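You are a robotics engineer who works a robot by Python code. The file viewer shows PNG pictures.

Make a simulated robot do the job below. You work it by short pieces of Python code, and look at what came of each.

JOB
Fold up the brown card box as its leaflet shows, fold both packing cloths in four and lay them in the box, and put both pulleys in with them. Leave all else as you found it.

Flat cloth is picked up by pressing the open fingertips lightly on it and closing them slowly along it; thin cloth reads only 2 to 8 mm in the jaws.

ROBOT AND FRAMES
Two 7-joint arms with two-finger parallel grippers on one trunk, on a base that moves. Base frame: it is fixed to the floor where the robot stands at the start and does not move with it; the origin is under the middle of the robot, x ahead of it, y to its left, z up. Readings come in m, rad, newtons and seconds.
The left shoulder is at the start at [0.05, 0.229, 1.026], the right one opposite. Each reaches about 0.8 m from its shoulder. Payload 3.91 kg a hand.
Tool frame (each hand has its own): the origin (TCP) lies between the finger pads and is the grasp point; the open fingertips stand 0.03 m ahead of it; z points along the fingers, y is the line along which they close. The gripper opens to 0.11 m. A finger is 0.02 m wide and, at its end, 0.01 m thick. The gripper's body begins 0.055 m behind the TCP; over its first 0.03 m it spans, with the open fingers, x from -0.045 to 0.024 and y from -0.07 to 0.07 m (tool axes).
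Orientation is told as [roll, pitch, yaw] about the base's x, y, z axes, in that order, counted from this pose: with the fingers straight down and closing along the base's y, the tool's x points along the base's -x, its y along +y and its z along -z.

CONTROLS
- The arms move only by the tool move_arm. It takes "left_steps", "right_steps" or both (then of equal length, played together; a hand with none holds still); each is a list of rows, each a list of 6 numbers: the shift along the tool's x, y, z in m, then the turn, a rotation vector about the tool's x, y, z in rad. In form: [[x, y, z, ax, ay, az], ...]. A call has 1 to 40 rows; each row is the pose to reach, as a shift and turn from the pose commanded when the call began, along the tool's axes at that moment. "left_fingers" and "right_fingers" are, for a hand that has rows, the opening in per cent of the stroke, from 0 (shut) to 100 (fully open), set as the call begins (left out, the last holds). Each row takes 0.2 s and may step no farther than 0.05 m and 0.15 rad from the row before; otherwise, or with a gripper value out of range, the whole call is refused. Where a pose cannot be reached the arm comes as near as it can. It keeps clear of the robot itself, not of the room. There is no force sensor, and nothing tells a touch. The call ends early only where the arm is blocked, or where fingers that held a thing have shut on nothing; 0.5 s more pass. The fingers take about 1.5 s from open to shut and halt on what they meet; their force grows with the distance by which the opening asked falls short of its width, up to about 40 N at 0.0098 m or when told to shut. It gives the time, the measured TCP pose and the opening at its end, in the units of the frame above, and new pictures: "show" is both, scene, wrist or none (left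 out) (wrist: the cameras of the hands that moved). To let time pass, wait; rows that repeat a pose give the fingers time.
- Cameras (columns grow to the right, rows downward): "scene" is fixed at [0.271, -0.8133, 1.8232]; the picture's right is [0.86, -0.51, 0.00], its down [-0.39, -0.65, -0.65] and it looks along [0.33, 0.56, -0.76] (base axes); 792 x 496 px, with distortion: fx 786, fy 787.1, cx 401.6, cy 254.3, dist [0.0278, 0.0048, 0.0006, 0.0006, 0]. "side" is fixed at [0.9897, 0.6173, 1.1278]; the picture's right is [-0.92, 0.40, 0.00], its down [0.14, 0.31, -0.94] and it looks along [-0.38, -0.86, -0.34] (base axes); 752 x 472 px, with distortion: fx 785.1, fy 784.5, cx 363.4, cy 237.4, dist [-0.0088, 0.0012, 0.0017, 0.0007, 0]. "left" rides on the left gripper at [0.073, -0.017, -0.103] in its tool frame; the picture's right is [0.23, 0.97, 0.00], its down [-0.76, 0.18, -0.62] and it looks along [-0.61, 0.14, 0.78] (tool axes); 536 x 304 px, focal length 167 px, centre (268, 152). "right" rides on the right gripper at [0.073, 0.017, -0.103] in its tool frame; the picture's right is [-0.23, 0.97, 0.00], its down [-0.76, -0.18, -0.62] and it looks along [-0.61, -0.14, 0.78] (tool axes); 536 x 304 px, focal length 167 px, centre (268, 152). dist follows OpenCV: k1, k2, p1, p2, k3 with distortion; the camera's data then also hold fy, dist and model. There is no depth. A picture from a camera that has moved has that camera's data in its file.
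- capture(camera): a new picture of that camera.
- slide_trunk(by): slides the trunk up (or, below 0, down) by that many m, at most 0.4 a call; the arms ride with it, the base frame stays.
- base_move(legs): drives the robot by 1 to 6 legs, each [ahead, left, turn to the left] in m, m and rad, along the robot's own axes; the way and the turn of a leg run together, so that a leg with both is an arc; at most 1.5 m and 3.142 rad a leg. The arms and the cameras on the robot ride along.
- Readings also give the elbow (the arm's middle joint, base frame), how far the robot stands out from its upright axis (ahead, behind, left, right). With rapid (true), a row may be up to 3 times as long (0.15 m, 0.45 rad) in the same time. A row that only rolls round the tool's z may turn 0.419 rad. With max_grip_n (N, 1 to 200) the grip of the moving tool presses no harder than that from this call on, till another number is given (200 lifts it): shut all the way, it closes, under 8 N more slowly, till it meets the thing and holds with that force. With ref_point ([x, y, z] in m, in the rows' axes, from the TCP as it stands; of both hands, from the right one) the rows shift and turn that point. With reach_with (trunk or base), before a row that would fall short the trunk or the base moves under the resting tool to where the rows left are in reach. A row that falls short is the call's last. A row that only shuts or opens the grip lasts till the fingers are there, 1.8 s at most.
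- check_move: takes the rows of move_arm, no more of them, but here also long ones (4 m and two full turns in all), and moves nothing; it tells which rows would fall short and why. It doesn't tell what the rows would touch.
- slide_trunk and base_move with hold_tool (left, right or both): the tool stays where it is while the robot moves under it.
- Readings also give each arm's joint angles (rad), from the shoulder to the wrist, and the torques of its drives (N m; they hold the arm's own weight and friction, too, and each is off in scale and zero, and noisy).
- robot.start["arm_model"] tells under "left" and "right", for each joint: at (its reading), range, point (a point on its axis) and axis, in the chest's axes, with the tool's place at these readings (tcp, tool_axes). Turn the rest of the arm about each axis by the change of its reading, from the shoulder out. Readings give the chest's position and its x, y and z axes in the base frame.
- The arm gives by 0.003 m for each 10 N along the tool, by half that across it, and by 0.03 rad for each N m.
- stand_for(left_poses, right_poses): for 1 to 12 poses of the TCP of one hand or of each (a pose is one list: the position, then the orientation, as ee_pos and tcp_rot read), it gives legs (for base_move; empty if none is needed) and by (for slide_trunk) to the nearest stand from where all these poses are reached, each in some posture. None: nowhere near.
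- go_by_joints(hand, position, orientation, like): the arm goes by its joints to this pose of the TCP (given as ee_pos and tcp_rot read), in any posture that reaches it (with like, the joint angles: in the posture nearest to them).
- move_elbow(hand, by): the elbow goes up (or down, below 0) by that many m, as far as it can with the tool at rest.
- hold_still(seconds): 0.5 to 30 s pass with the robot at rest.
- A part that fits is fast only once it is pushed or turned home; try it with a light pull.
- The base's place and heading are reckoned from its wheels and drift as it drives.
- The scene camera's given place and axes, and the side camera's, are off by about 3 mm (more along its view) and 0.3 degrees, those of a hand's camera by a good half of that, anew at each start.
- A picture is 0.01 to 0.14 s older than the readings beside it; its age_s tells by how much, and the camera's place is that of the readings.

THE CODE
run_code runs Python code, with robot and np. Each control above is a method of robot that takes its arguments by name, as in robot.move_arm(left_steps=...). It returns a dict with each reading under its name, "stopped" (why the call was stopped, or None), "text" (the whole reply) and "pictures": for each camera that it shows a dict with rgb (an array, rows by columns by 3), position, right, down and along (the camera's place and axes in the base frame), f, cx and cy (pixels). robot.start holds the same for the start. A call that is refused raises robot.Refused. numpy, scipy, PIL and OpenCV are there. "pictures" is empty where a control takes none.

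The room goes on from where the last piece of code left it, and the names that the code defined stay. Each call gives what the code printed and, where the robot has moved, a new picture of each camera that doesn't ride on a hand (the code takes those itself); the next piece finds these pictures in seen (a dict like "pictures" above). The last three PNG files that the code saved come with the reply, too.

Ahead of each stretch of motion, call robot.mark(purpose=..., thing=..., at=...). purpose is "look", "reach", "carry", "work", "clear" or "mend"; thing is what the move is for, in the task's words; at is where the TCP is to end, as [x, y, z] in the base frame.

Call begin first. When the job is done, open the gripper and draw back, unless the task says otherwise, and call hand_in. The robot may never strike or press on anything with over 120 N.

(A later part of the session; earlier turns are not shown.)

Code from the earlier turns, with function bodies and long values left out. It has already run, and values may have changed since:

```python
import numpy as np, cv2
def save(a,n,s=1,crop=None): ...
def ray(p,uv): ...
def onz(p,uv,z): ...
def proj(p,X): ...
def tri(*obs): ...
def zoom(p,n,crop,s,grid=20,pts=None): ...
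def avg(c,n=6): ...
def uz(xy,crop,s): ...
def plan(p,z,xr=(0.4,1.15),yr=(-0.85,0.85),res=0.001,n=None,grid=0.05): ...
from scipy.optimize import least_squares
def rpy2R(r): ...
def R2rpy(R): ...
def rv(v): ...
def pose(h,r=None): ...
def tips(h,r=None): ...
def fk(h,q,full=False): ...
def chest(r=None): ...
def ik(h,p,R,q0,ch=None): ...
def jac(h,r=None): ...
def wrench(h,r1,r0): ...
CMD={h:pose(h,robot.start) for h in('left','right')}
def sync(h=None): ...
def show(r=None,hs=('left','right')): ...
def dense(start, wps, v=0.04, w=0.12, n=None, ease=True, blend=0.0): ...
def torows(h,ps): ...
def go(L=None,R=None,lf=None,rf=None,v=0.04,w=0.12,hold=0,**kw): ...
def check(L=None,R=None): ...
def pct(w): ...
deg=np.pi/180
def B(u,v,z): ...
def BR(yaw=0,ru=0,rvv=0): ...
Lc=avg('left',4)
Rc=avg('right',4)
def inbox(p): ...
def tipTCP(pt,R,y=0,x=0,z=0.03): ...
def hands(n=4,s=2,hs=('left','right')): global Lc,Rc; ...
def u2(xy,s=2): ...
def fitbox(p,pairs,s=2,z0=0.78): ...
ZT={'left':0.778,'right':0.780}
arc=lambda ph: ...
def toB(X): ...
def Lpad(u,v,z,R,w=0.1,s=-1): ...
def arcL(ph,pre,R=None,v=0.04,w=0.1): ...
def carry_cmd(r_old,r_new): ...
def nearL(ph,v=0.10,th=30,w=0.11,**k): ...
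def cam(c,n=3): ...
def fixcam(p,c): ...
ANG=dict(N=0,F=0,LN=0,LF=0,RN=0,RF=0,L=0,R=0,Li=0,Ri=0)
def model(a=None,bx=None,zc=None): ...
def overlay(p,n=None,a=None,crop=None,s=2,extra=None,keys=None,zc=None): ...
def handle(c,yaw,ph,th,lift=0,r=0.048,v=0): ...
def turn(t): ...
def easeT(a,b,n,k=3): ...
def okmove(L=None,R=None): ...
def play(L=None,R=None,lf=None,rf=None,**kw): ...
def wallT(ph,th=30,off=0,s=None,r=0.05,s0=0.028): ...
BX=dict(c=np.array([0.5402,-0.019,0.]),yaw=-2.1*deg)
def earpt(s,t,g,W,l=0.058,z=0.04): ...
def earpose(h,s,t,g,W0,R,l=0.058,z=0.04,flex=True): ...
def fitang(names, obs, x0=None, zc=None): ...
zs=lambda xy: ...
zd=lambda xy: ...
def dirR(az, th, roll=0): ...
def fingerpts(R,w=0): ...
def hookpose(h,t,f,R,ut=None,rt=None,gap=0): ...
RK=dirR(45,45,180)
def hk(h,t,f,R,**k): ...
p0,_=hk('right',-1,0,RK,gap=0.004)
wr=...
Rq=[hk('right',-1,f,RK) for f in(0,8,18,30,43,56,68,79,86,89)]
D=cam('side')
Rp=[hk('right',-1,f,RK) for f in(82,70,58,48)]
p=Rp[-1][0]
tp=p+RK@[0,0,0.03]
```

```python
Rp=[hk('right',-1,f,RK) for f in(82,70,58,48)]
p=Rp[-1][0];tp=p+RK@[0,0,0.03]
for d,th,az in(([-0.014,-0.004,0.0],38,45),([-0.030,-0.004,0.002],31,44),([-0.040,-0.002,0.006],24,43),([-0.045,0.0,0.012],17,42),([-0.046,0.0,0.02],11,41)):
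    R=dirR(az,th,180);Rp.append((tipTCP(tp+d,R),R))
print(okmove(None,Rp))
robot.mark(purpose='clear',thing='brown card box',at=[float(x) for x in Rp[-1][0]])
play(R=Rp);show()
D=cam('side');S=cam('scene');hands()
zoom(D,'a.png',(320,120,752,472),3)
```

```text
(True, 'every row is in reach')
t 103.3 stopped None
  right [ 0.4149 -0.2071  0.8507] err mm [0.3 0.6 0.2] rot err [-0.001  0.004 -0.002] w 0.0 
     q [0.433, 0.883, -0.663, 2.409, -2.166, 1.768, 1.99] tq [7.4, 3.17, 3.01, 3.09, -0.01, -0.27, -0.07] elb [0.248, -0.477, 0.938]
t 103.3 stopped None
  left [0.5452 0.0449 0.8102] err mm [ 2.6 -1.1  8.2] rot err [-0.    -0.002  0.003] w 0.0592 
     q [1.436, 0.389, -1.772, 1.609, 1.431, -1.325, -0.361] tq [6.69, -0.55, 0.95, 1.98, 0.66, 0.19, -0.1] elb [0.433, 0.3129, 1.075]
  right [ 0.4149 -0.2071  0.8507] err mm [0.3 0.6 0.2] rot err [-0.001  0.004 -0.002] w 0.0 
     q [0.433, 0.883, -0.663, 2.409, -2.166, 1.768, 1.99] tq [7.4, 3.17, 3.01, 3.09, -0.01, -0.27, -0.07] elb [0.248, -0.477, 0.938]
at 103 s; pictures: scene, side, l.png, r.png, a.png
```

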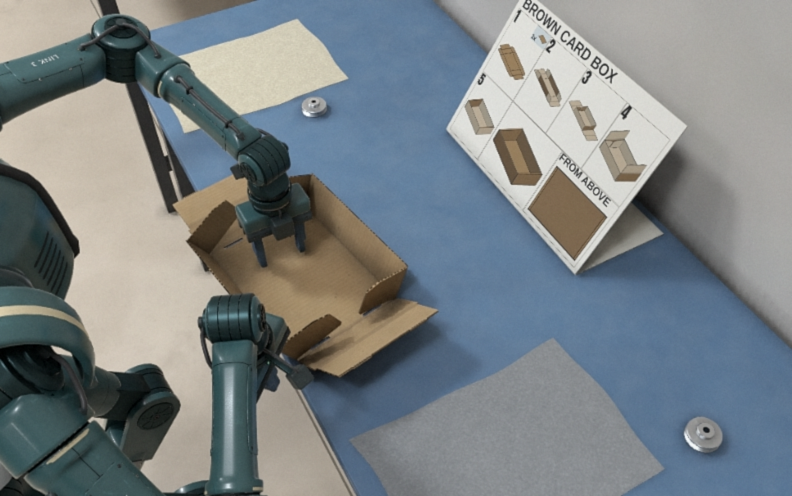

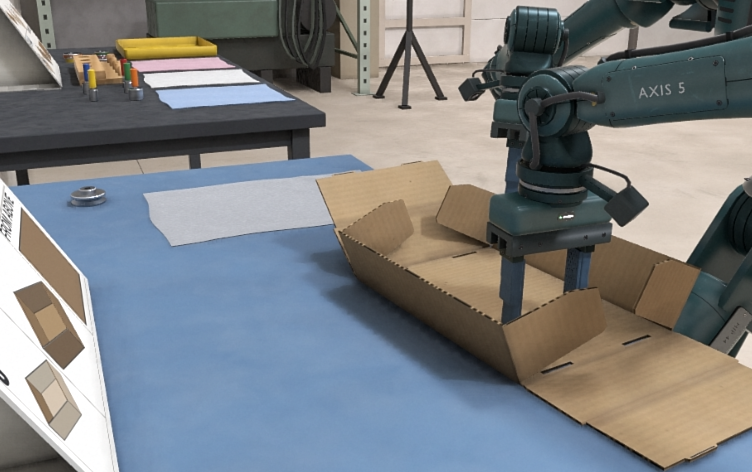

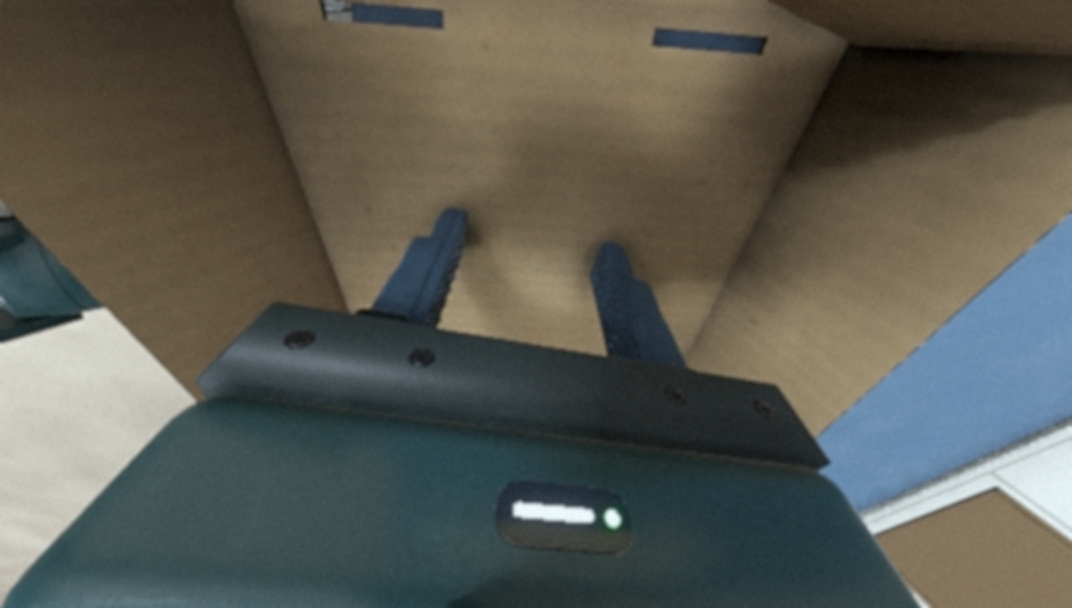

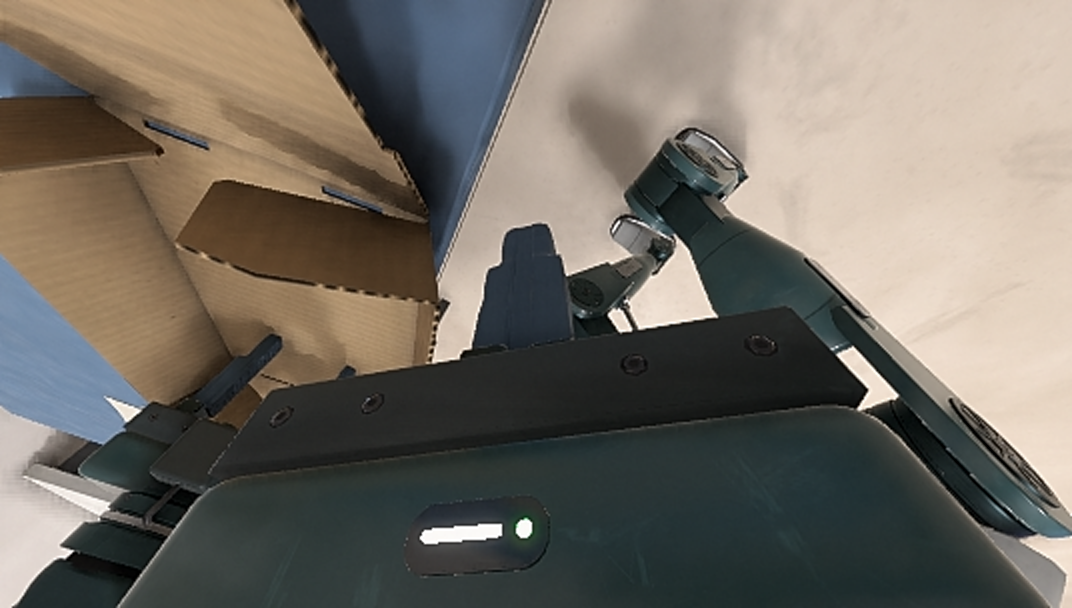

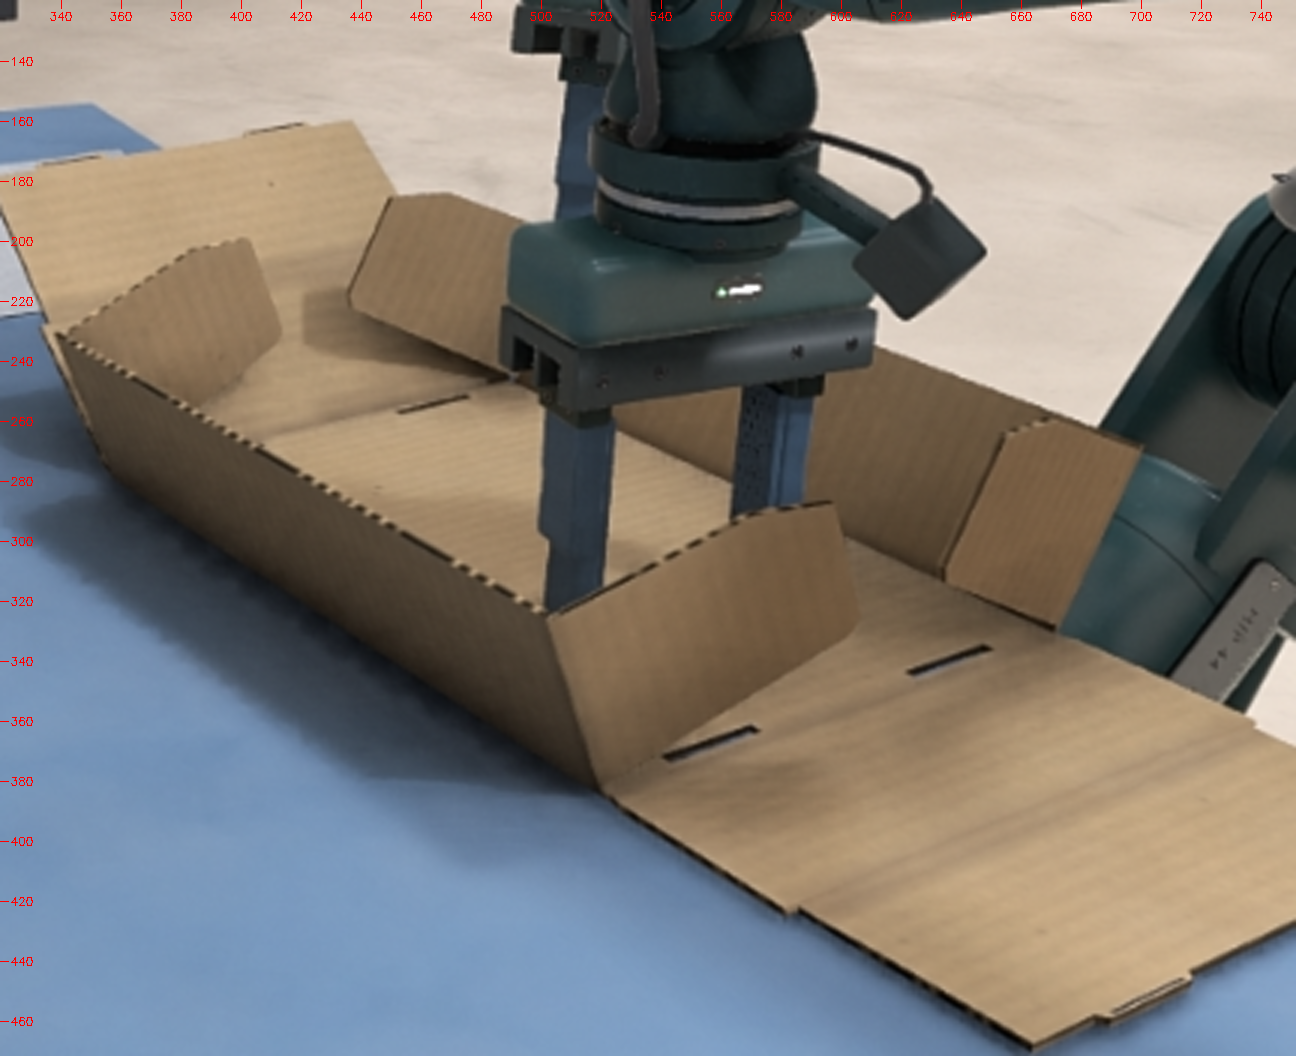

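```python
xl=fitbox(Lc,[((-.07,.133),(324,8)),((-.034,.133),(443,19)),((.034,.133),(654,37)),((.07,.133),(766,45)),((.0953,.136),(847,44))])
xr=fitbox(Rc,[((.07,-.133),(145,121)),((.034,-.133),(208,146)),((-.034,-.133),(323,189)),((-.07,-.133),(381,211)),((.0965,.136),(232,357))][:4])
zd=lambda xy:uz(xy,(320,120),3)
obs=[((.07,.133),zd((665,759))),((.034,.133),zd((757,729))),((-.034,.133),zd((908,673))),((-.07,.133),zd((991,649))),((-.034,-.133),zd((398,412))),((-.07,-.133),zd((467,397))),((.092,.281),zd((1031,1044))),((.098,.207),zd((786,911)))]
def fitfull(sets):
    def f(x):
        o=[]
        for p,z,prs in sets:
            X=[np.array([x[0],x[1],z])+rv([0,0,x[2]])@np.array([m[0]*x[3],m[1]*x[3],0]) for m,_ in prs]
            o.append((proj(p,X)-np.array([q for _,q in prs])).ravel())
        return np.concatenate(o)
    r=least_squares(f,[BX['c'][0],BX['c'][1],BX['yaw'],1]);print(r.x.round(4),r.x[2]/deg,r.fun.round(1));return r.x
fitfull([(D,0.7815,obs)])
x=fitfull([(D,0.7815,obs),(Lc,0.779,[(m,u2(q)) for m,q in[((-.07,.133),(324,8)),((-.034,.133),(443,19)),((.034,.133),(654,37)),((.07,.133),(766,45))]]),(Rc,0.782,[(m,u2(q)) for m,q in[((.07,-.133),(145,121)),((.034,-.133),(208,146)),((-.034,-.133),(323,189)),((-.07,-.133),(381,211))]])])
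BX=dict(c=np.array([x[0],x[1],0]),yaw=x[2]);ANG.update(R=40,RF=85,RN=85)
overlay(D,'a.png',None,(300,120,752,472),3);overlay(S,'b.png',None,(160,150,460,400),4);overlay(Rc,'r.png',None,None,2,zc=0.782);
```

```text
[ 0.5516 -0.012   0.7778] yaw 7.4 res [-0.1  0.1 -0.4 -0.2  1.3  0.2 -0.3  1.  -0.5 -1. ]
[ 0.5611 -0.0101  0.7799] yaw 7.29 res [-0.   0.2  0.1 -0.3 -0.1  0.   0.1  0.1]
[ 0.5549 -0.0122  0.1332  0.9839] 7.634620985070061 [ 0.6  0.1 -0.6 -0.2  1.   0.4 -1.  -0.6 -0.   0.5  0.1  0.1  0.2  1.1
 -0.4 -1.3]
[ 0.5546 -0.0128  0.1378  0.9992] 7.894644363413686 [ 1.9  1.   1.1  0.5  3.2  0.5  1.4 -0.6 -1.2 -0.2 -0.8 -0.8  5.3  4.1
  2.3  0.6  2.9  4.3  2.4  3.2  4.   2.4  2.7  2.5  2.6  1.6  2.8  0.8
  3.   0.8  3.5  0.7]
at 103 s; pictures: a.png, b.png, r.png
```

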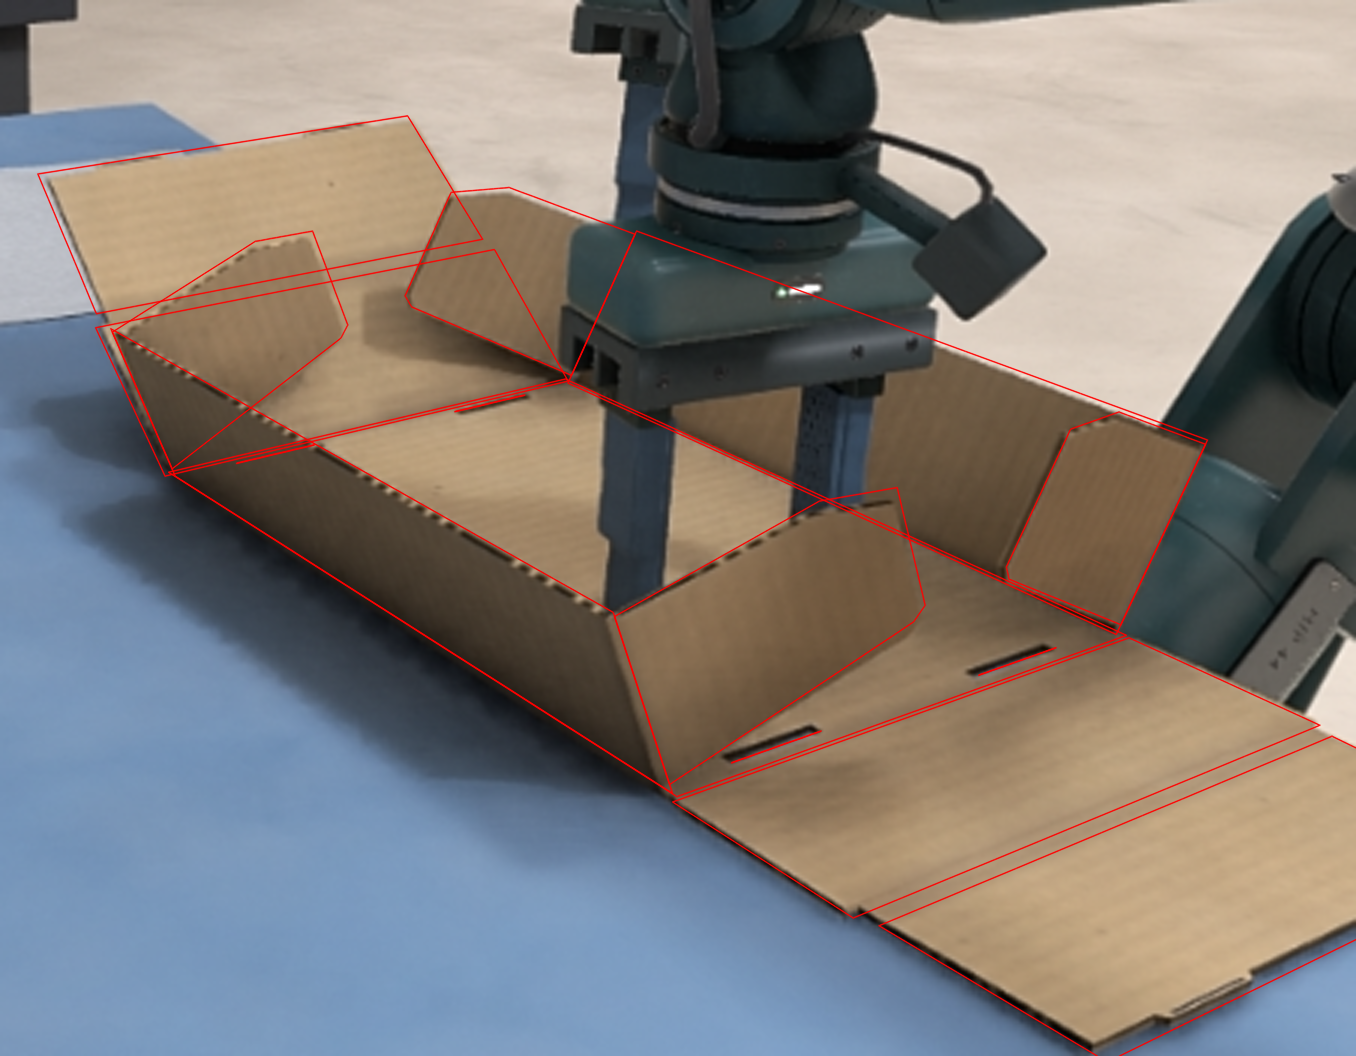

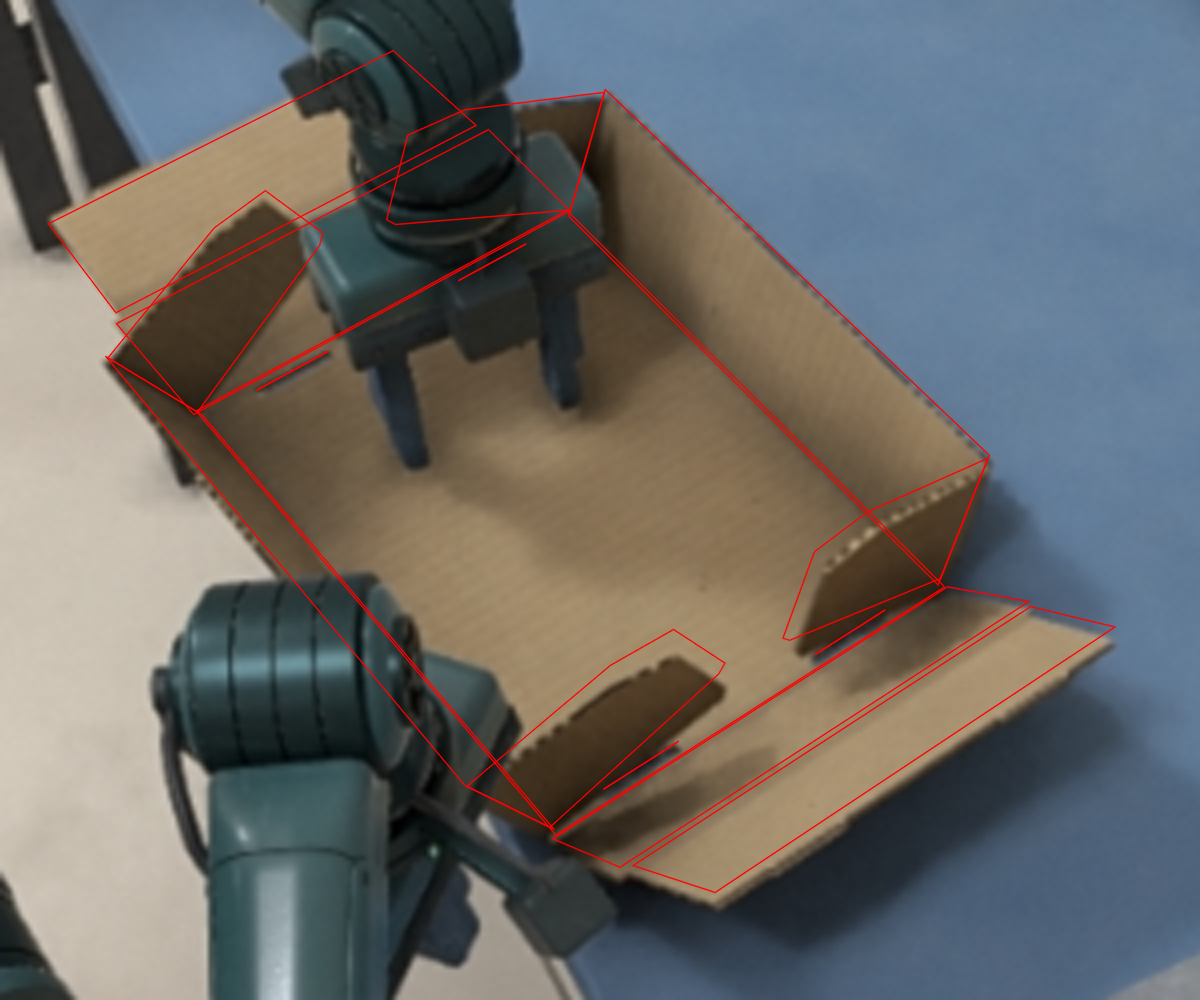

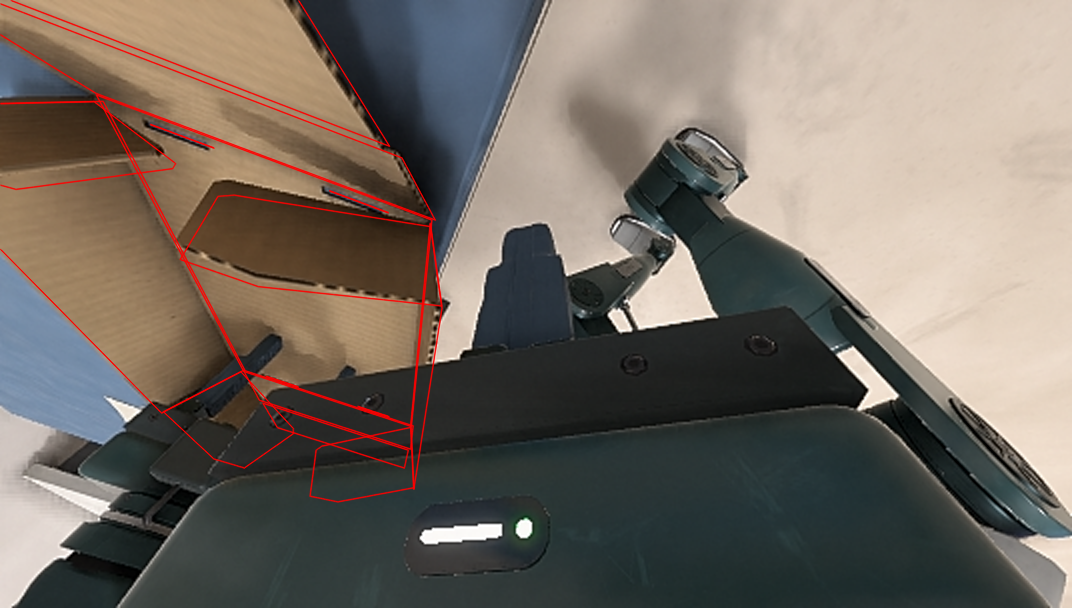

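```python
BX=dict(c=np.array([0.5555,-0.012,0.]),yaw=7.5*deg);ANG.update(R=38,RF=81,RN=80,LF=82,LN=79)
B_=0.1375;HO=0.0675;RS=0.006;HI=0.067
def rollR(t,th,roll): return dirR(-90*t,th,roll)
def orbit(h,t,f,al,th,w,ri,roll,u=0.0,off=0.0,lock=False):
    # outer wall at f, inner wall bent by al; finger I touches the inner wall at ri. a = outward, z = up, from the hinge
    dv=lambda x:np.array([np.cos(x*deg),np.sin(x*deg)])
    T2=HO*dv(f)+RS*dv(f+al/2);e=dv(f+al);m=np.array([e[1],-e[0]])
    c=np.array([-np.cos(th*deg),np.sin(th*deg)]);d=np.array([-np.sin(th*deg),-np.cos(th*deg)])
    Q=T2+ri*e+0.00125*m
    QI=Q-0.01*c if c@m<0 else Q
    QO=QI-w*c;mo=np.array([np.sin(f*deg),-np.cos(f*deg)])
    gap=QO@mo-0.00125;rO=QO@dv(f)
    M=(QI+QO)/2+[off,0];R=rollR(t,th,roll)
    return (tipTCP(B(u,t*(B_+M[0]),ZT[h]+0.00125+M[1]),R),R),gap,rO,QO,QI
from scipy.optimize import brentq
W_=0.042
def solve_ri(f,al,th,w,gap=0.0):
    return brentq(lambda r:orbit('left',1,f,al,th,w,r,0)[1]-gap,0.0,0.2)
for f,al,th,ri in[(38,0,55,.045),(48,12,55,.042),(58,26,55,.04),(70,36,55,.038)]:
    o=orbit('left',1,f,al,th,W_,ri,0);print(f,al,th,ri,'gap',round(o[1],4),'rO',round(o[2],4),o[3].round(3),o[4].round(3))
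for f,al,th in[(70,36,55),(80,42,50),(88,48,44),(89,60,37),(89,75,29),(89,90,21),(89,105,14),(89,120,8),(89,132,4),(89,141,1),(89,146,0)]:
    ri=solve_ri(f,al,th,W_);o=orbit('left',1,f,al,th,W_,ri,0);print(f,al,th,round(ri,4),'rO',round(o[2],4),o[3].round(3),o[4].round(3))
```

```text
38 0 55 0.045 gap 0.0519 rO 0.1158 [0.124 0.029] [0.1   0.064]
48 12 55 0.042 gap 0.0413 rO 0.1031 [0.101 0.048] [0.077 0.083]
58 26 55 0.04 gap 0.0289 rO 0.0895 [0.073 0.06 ] [0.049 0.094]
70 36 55 0.038 gap 0.0182 rO 0.0749 [0.044 0.064] [0.02  0.098]
70 36 55 0.0689 rO 0.0999 [0.035 0.093] [0.011 0.128]
80 42 50 0.0558 rO 0.082 [0.015 0.081] [-0.012  0.113]
88 48 44 0.0382 rO 0.0713 [0.004 0.071] [-0.026  0.1  ]
89 60 37 0.035 rO 0.0666 [0.002 0.067] [-0.031  0.092]
89 75 29 0.0337 rO 0.0625 [0.002 0.062] [-0.034  0.083]
89 90 21 0.034 rO 0.0586 [0.002 0.059] [-0.037  0.074]
89 105 14 0.0358 rO 0.0536 [0.002 0.054] [-0.039  0.064]
89 120 8 0.04 rO 0.0465 [0.002 0.046] [-0.04   0.052]
89 132 4 0.0463 rO 0.0377 [0.002 0.038] [-0.04   0.041]
89 141 1 0.0542 rO 0.0282 [0.002 0.028] [-0.04   0.029]
89 146 0 0.0607 rO 0.0203 [0.002 0.02 ] [-0.04  0.02]
at 103 s; pictures: none, as the robot has not moved
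```

```python
VH=-0.025
def holdR(uo,z,tilt=0,w=0.10):
    R=BR(90,0,tilt);yv=R[:,1];s=1 if (yv@(rv([0,0,BX['yaw']])@[1,0,0]))>0 else -1
    return tipTCP(B(uo+w+0.005,VH,z),R,s*(w/2+0.005)),R
pr,Rr=CMD['right'];pl=pose('left')[0];Rl=CMD['left'][1]
zf=0.7825
wr=[(pr+[0.005,0.0,0.05],rv([0,0,-12*deg])@rv([0,0,0])@BR(120,0,-3)),(np.r_[holdR(-0.138,0.88)[0][:2]+[0.005,-0.06],0.912],BR(95)),holdR(-0.138,0.872),holdR(-0.136,0.835),holdR(-0.114,0.80),holdR(-0.108,0.788)]
Rp=dense(CMD['right'],wr,0.03,0.12)+[holdR(-0.108,zf-0.005),holdR(-0.108,zf-0.012)]
for roll in(0,180):
    RK=dirR(-45,45,roll)
    def hkL(f,**k): return hookpose('left',1,f,RK,ut=-0.080,rt=np.interp(f,[0,25,55],[0.034,0.038,0.052]),**k)
    p0,_=hkL(0,gap=0.004)
    mid=-100 if roll==0 else -60
    wl=[(np.r_[pl[:2],0.83],Rl),(np.r_[pl[:2]+[0,0.01],0.915],Rl if roll==0 else rv([0,0,25*deg])@Rl),(B(-0.06,0.19,0.915),dirR(-30,12,roll*0.55)),(B(-0.135,0.215,0.85),dirR(-42,30,roll*0.9)),(p0-RK[:,2]*0.05+[-0.014,0,0],RK),(p0,RK)]
    Lp=dense(CMD['left'],wl,0.035,0.13);Lq=[hkL(f) for f in(0,8,18,30,43,56,68,79,86,89)]
    print(roll,len(Lp),len(Rp),okmove(Lp+Lq,Rp))
    Lo=dense(CMD['left'],[(B(0,0.25,0.93),rollR(1,30,roll))],0.05,0.14)+[orbit('left',1,f,al,th,0.045,ri,roll)[0] for f,al,th,ri in[(38,0,55,.045),(58,26,55,.04),(87,60,46,.033),(89,90,28,.034),(89,120,10,.042),(89,143,0,.06)]]
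    print('  roll path',okmove(Lo))
```

```text
0 17 16 (False, 'left hand would fall short: row 11, 12, 13, 14 (row 11: joint 4 at its end (1 is at the shoulder); short by 0.009 m and 0.035 rad; another posture of the arm reaches the last pose; with reach_with the robot looks for a place from which the rows are in reach)')
  roll path (True, 'every row is in reach')
180 29 16 (False, 'left hand would fall short: row 20, 21, 22, 23, 24 (row 20: joint 4 at its end (1 is at the shoulder); short by 0.004 m and 0.035 rad; another posture of the arm reaches the last pose; with reach_with the robot looks for a place from which the rows are in reach)')
  roll path (True, 'every row is in reach')
at 103 s; pictures: scene, side
```

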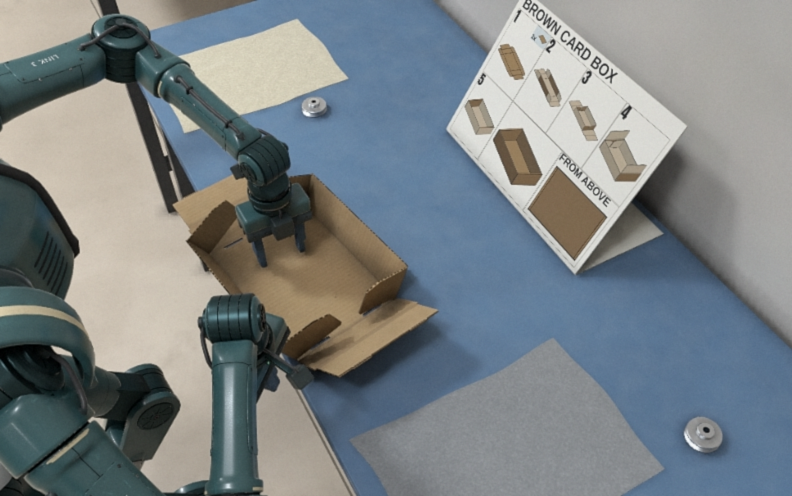

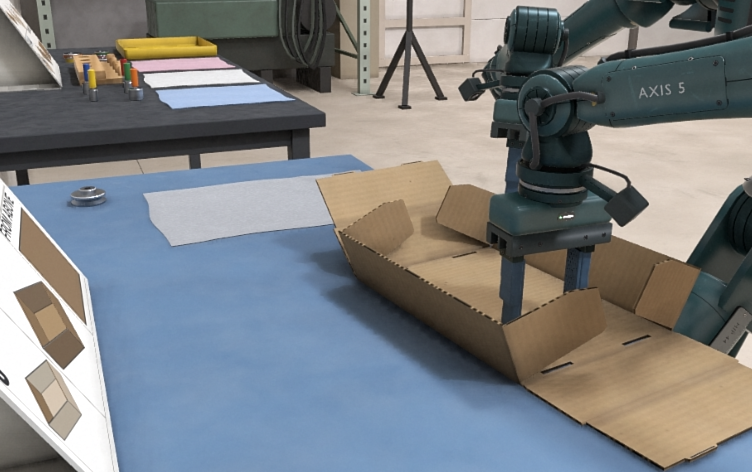

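```python
roll=0;RK=dirR(-50,44,roll)
p0,_=hkL(0,gap=0.004)
wl=[(np.r_[pl[:2],0.83],Rl),(np.r_[pl[:2]+[0,0.01],0.915],Rl),(B(-0.05,0.185,0.915),dirR(-25,4,0)),(B(-0.115,0.21,0.85),dirR(-40,12,0)),(B(-0.132,0.215,0.81),dirR(-48,28,0)),(p0-RK[:,2]*0.03+[-0.012,0,0],dirR(-50,40,0)),(p0,RK)]
Lp=dense(CMD['left'],wl,0.035,0.13);Lq=[hkL(f) for f in(0,8,18,30,43,56,68,79,86,89)]
Rp=[CMD['right']]+dense(CMD['right'],wr,0.03,0.12)+[holdR(-0.108,zf-0.005),holdR(-0.108,zf-0.012)]
print(len(Lp),len(Rp),okmove(Lp+Lq,Rp))
for p,R in Lp:
    G=fingerpts(rv([0,0,-BX['yaw']])@R)+toB(p+R@[0,0,.03]);k=(G[:,2]<0.785)
    if k.any():print(G[k][:,0].max().round(3),G[(G[:,2]>0.775)&k][:,0].max().round(3) if ((G[:,2]>0.775)&k).any() else None,end='; ')
robot.mark(purpose='reach',thing='brown card box',at=[float(x) for x in p0])
play(Lp,Rp,lf=0,rf=pct(0.10))
D=cam('side');S=cam('scene');hands()
ANG.update(N=80)
overlay(D,'a.png',None,(300,120,752,472),3);overlay(Lc,'l.png',None,None,2,zc=0.778);overlay(Rc,'r.png',None,None,2,zc=0.781);
```

```text
18 17 (True, 'every row is in reach')
0.007 0.007; -0.115 -0.115; -0.1 -0.107; -0.089 -0.107; -0.075 -0.1; -0.068 -0.097; t 107.9 stopped None
  left [0.4375 0.162  0.7397] err mm [-0.8 -0.7  2.4] rot err [ 0.003 -0.003 -0.005] w 0.0 
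     q [0.927, 1.175, -1.84, 2.187, 0.014, -0.503, -0.487] tq [6.29, 4.45, 3.37, 4.15, -0.15, 0.32, -0.02] elb [0.2471, 0.491, 1.0308]
  right [ 0.5023 -0.0438  0.8112] err mm [ 1.   0.6 10.7] rot err [ 0.007 -0.039 -0.005] w 0.0988 
     q [1.14, 0.361, -1.443, 1.754, -2.007, 1.599, 2.81] tq [5.01, -0.57, -0.16, -1.64, 0.17, -1.43, -0.18] elb [0.4171, -0.3348, 0.9959]
at 108 s; pictures: scene, side, a.png, l.png, r.png
```

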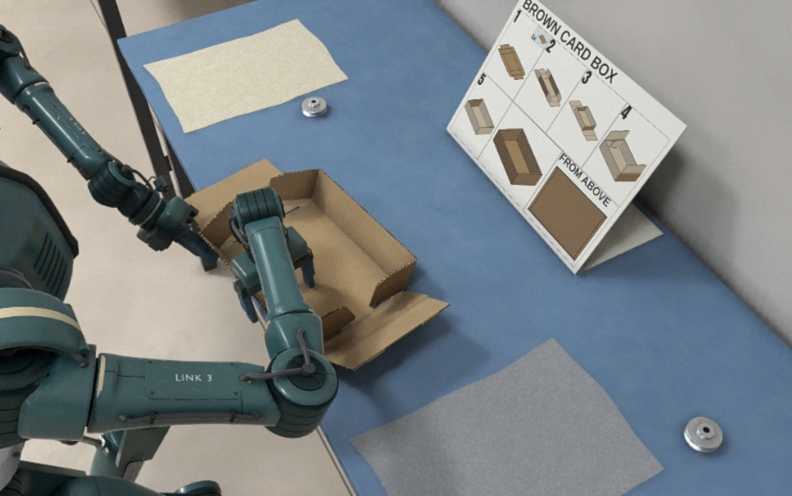

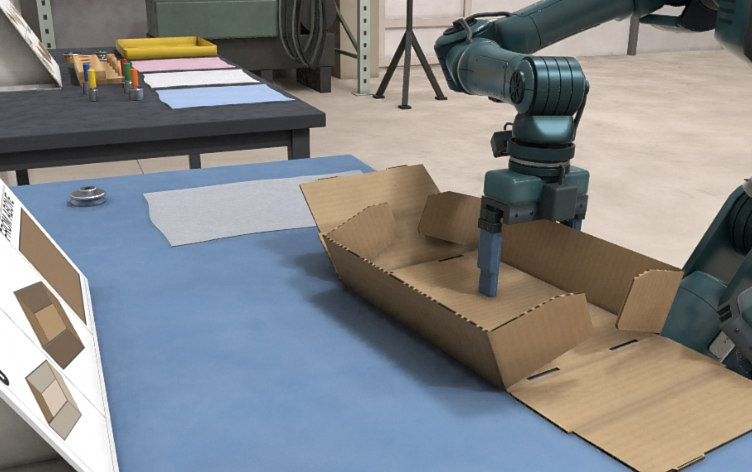

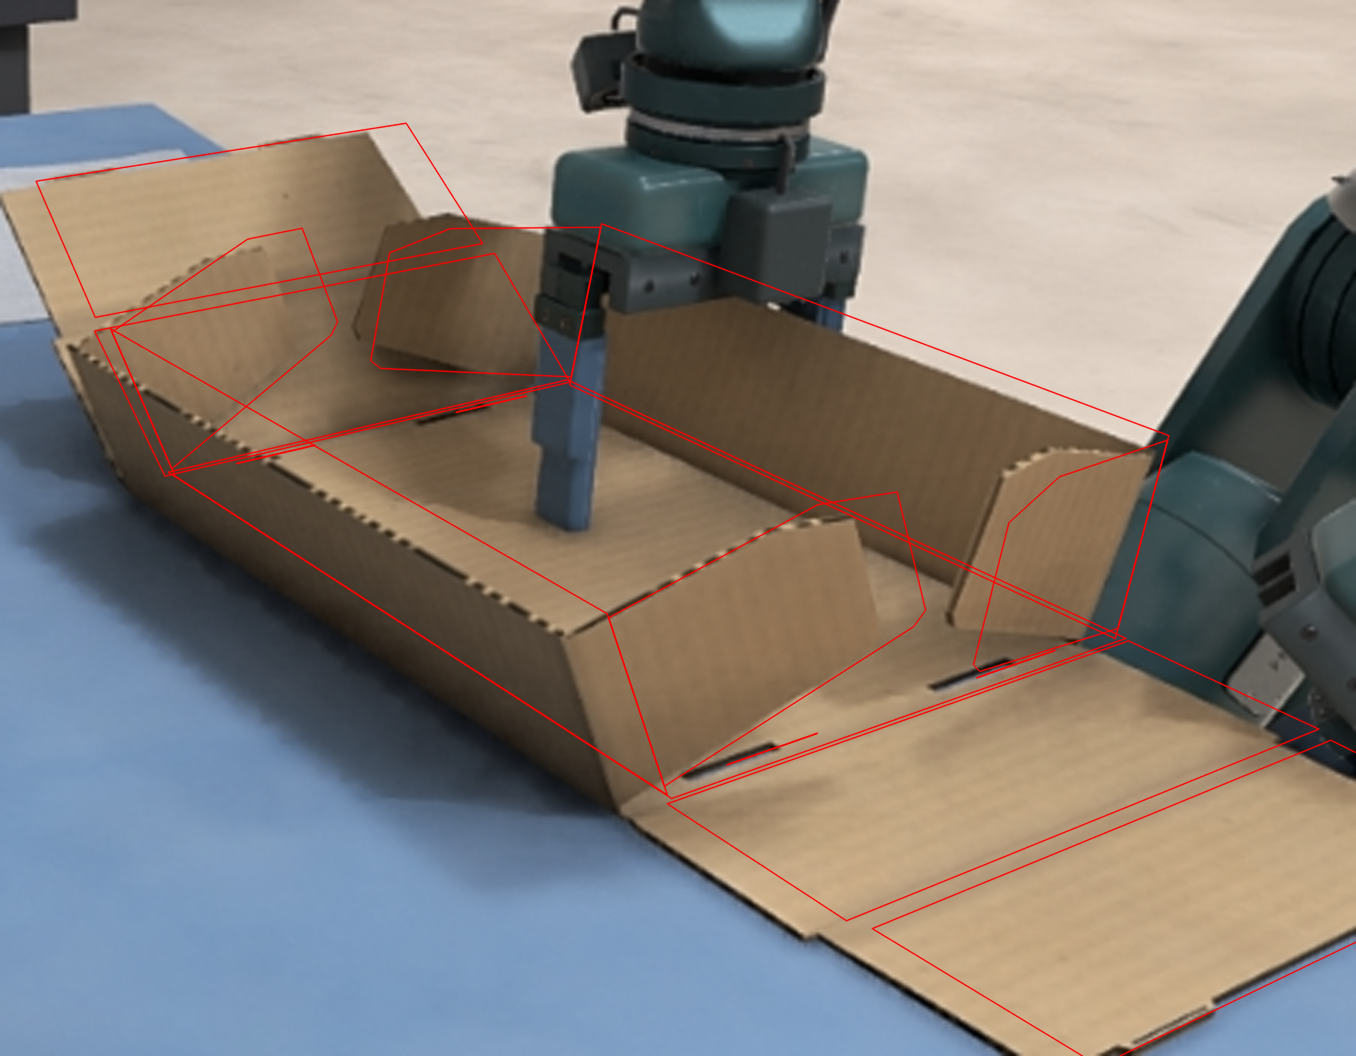

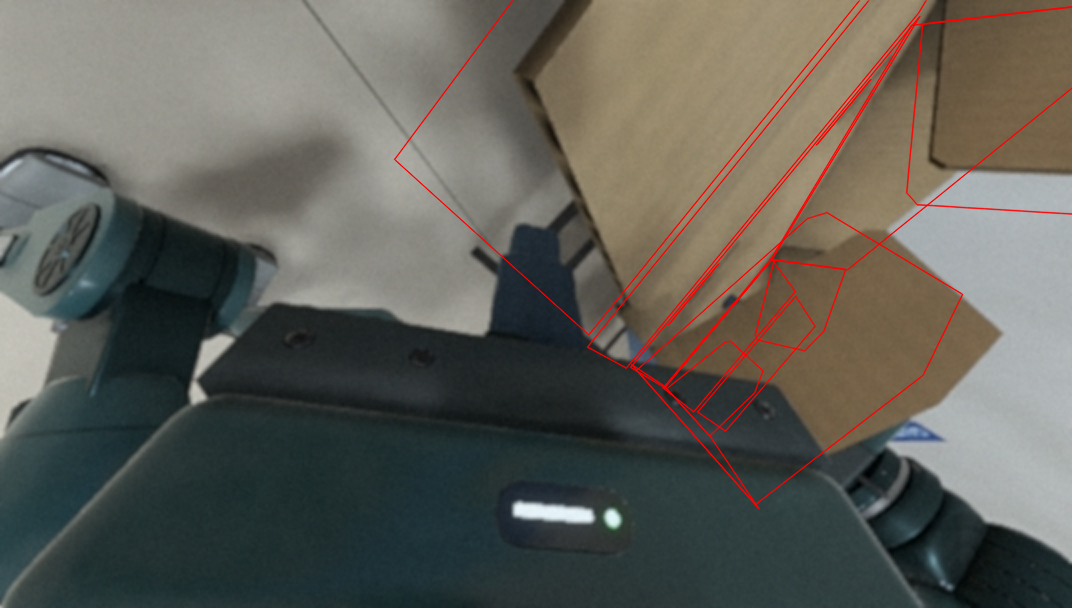

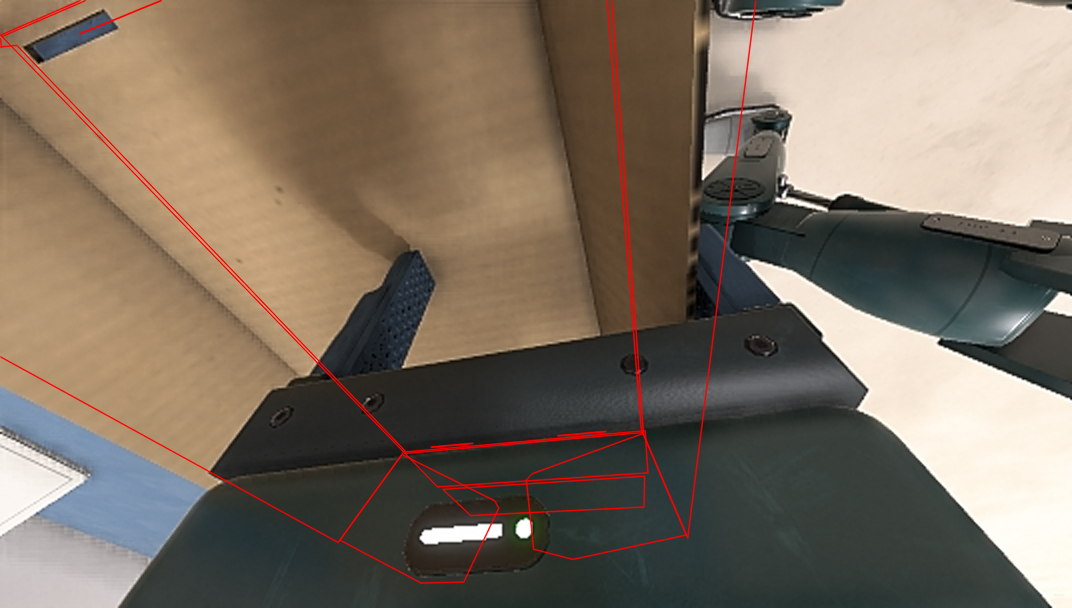

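```python
zd=lambda xy:uz(xy,(300,120),3)
obs=[((.07,.133),zd((684,776))),((.034,.133),zd((776,745))),((-.034,.133),zd((931,688))),((-.07,.133),zd((1012,660))),((-.034,-.133),zd((418,422))),((-.07,-.133),zd((489,407))),((.098,.207),zd((806,936)))]
x=fitfull([(D,0.7815,obs)])
BX=dict(c=np.array([x[0],x[1],0]),yaw=x[2])
a=fitang(['N','LN'],[(D,'N',2,zd((1150,452))),(D,'LN',3,zd((1003,474))),(D,'LN',4,zd((950,612)))],[70,80]);ANG.update(a)
print('left tip',toB(pose('left')[0]+pose('left')[1]@[0,0,.03]),'camera',toB(Lc['position']))
p,R=pose('right');print('right tips',toB(p+R@[0,.05,.03]),toB(p+R@[0,-.05,.03]))
for v in(0.15,0.19,0.28):
    X=B(-0.0965,v,0);print(v,'overhang',0.4675+0.032*X[1]-X[0])
overlay(D,'a.png',None,(300,120,752,472),3);overlay(Lc,'l.png',None,None,2,zc=0.778);overlay(Rc,'r.png',None,None,2,zc=0.781);
```

```text
[ 0.5735 -0.009   0.1437  0.9881] 8.236134104450084 [ 0.4  0.9 -0.1  0.3  1.1  0.3  0.1  0.3 -0.3  0.3 -0.5 -0.4 -0.7 -1.5]
{'N': np.float64(68.7), 'LN': np.float64(80.6)} [ 2.5 -1.9  0.1 -0.5 -0.4  1.2]
left tip [-0.0969794   0.1725395   0.71812113] camera [-0.10706141  0.29797751  0.8037    ]
right tips [-0.12425018 -0.02334824  0.77922459] [-0.02434569 -0.02510914  0.78322352]
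0.15 overhang 0.014970457170035423
0.19 overhang 0.021967380024644656
0.28 overhang 0.03771045644751536
at 108 s; pictures: a.png, l.png, r.png
```

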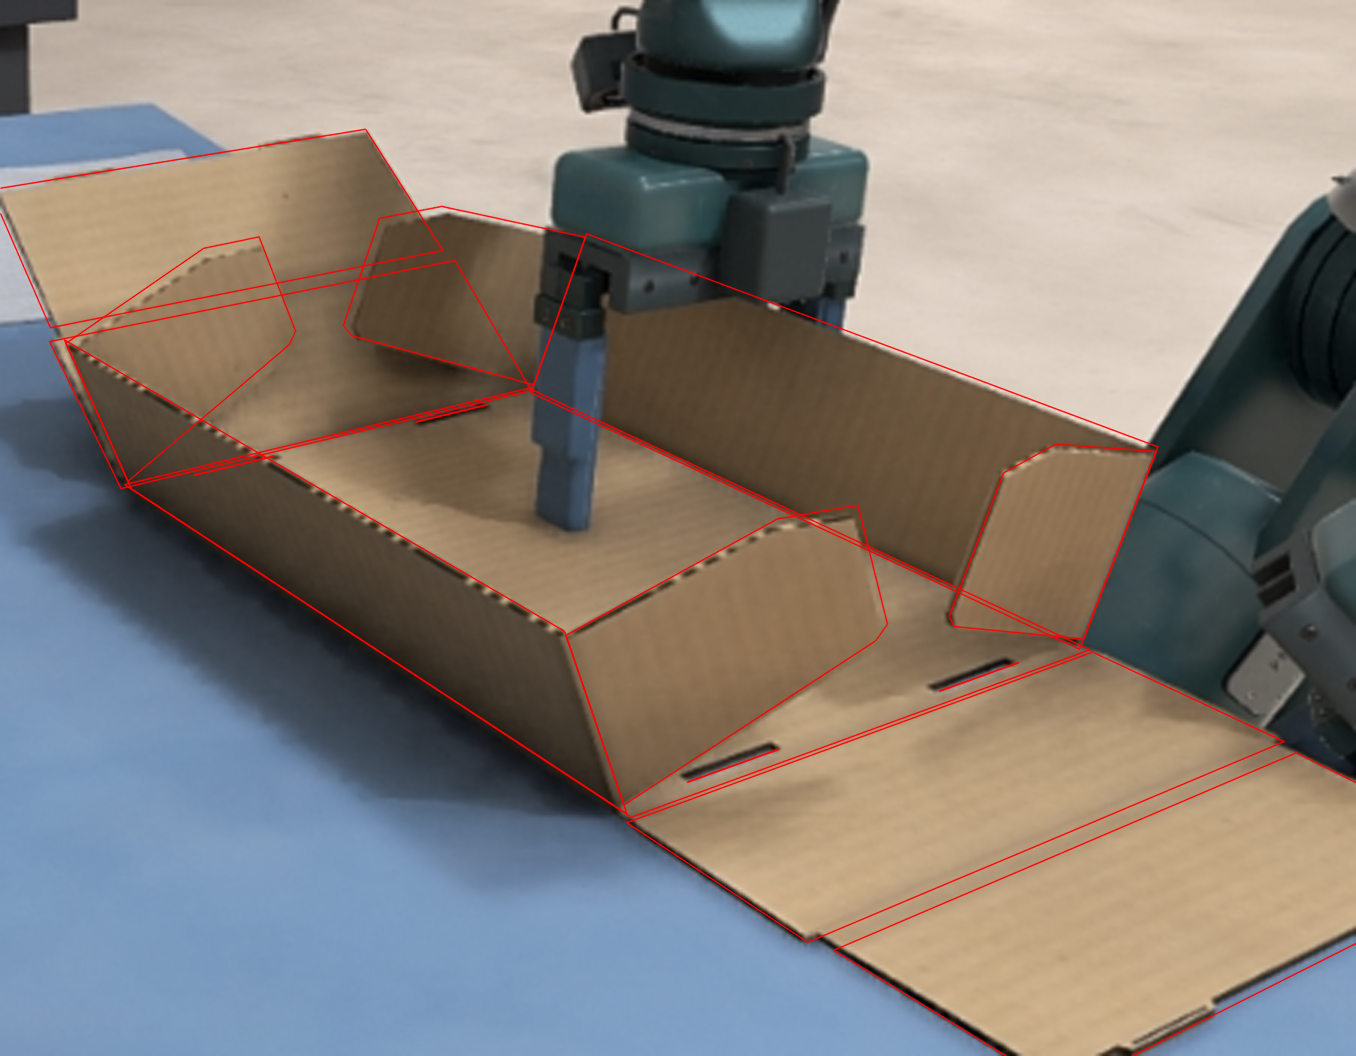

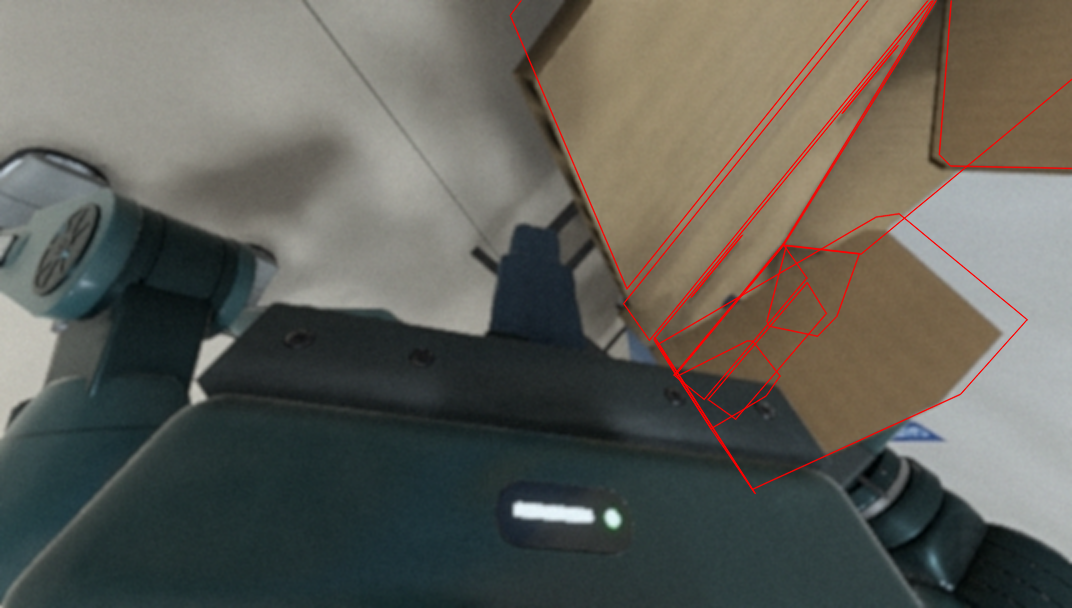

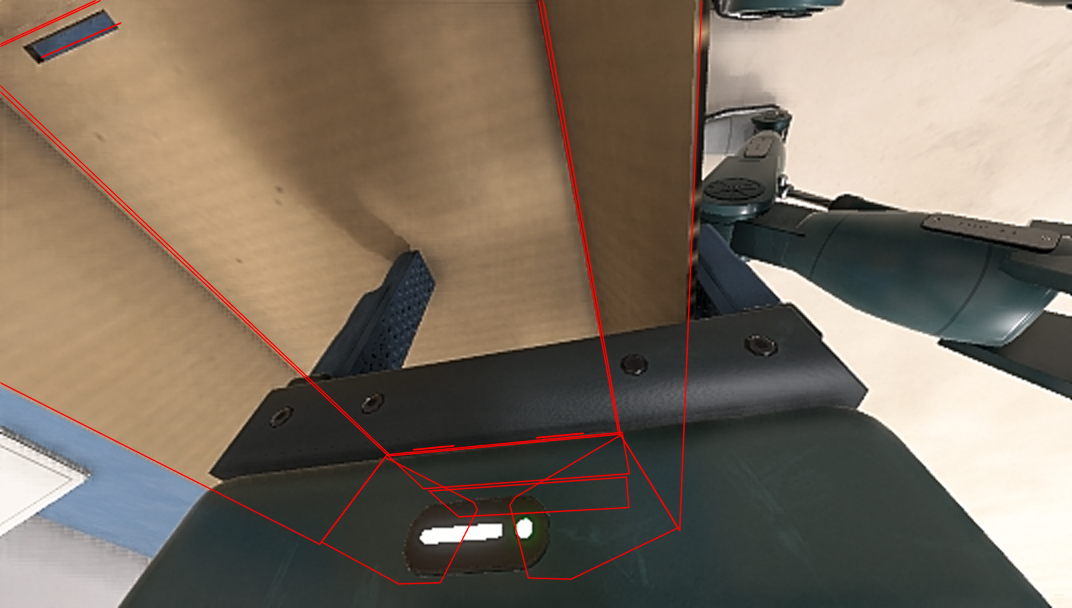

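```python
sync('left')
RK=dirR(-50,44,0)
def hkL(f,**k): return hookpose('left',1,f,RK,ut=np.interp(f,[30,55],[-0.0945,-0.084]),rt=np.interp(f,[0,25,55],[0.038,0.04,0.052]),**k)
for f in(0,18,30,43,56,89):
    p,R=hkL(f);G=fingerpts(rv([0,0,-BX['yaw']])@R)+toB(p+R@[0,0,.03]);k=G[:,2]<0.782
    print(f,toB(p+R@[0,0,.03]).round(3),G[k][:,0].max().round(4) if k.any() else None)
Lq=[hkL(0,gap=0.012)]+[hkL(f) for f in(0,8,18,30,43,56,68,79,86,89)]
robot.mark(purpose='work',thing='brown card box',at=[float(x) for x in Lq[-1][0]])
play(L=Lq);show(hs=['right'])
D=cam('side');S=cam('scene');hands(hs=['left'])
overlay(D,'a.png',dict(L=89),(300,120,752,472),3);overlay(Lc,'l.png',dict(L=89),None,2,zc=0.778);
```

```text
0 [-0.094  0.177  0.744] -0.0822
18 [-0.095  0.185  0.765] -0.0822
30 [-0.094  0.186  0.781] -0.0868
43 [-0.089  0.185  0.798] None
56 [-0.084  0.182  0.813] None
89 [-0.084  0.153  0.831] None
t 110.4 stopped None
  left [0.452  0.1472 0.85  ] err mm [-1.   3.2 -2.6] rot err [-0.001  0.01   0.003] w 0.0 
     q [1.302, 1.244, -1.876, 2.428, 0.496, -0.682, -0.689] tq [9.16, 0.6, 7.42, 3.47, -1.02, 1.29, 0.04] elb [0.252, 0.5001, 1.0809]
t 110.4 stopped None
  right [ 0.5067 -0.0417  0.8108] err mm [ 5.4  2.7 10.3] rot err [ 0.013 -0.048 -0.002] w 0.1003 
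     q [1.14, 0.358, -1.442, 1.745, -2.016, 1.587, 2.8] tq [3.14, 0.24, -1.46, 0.89, 1.49, 1.24, -0.04] elb [0.4169, -0.3339, 0.9958]
at 110 s; pictures: scene, side, a.png, l.png
```

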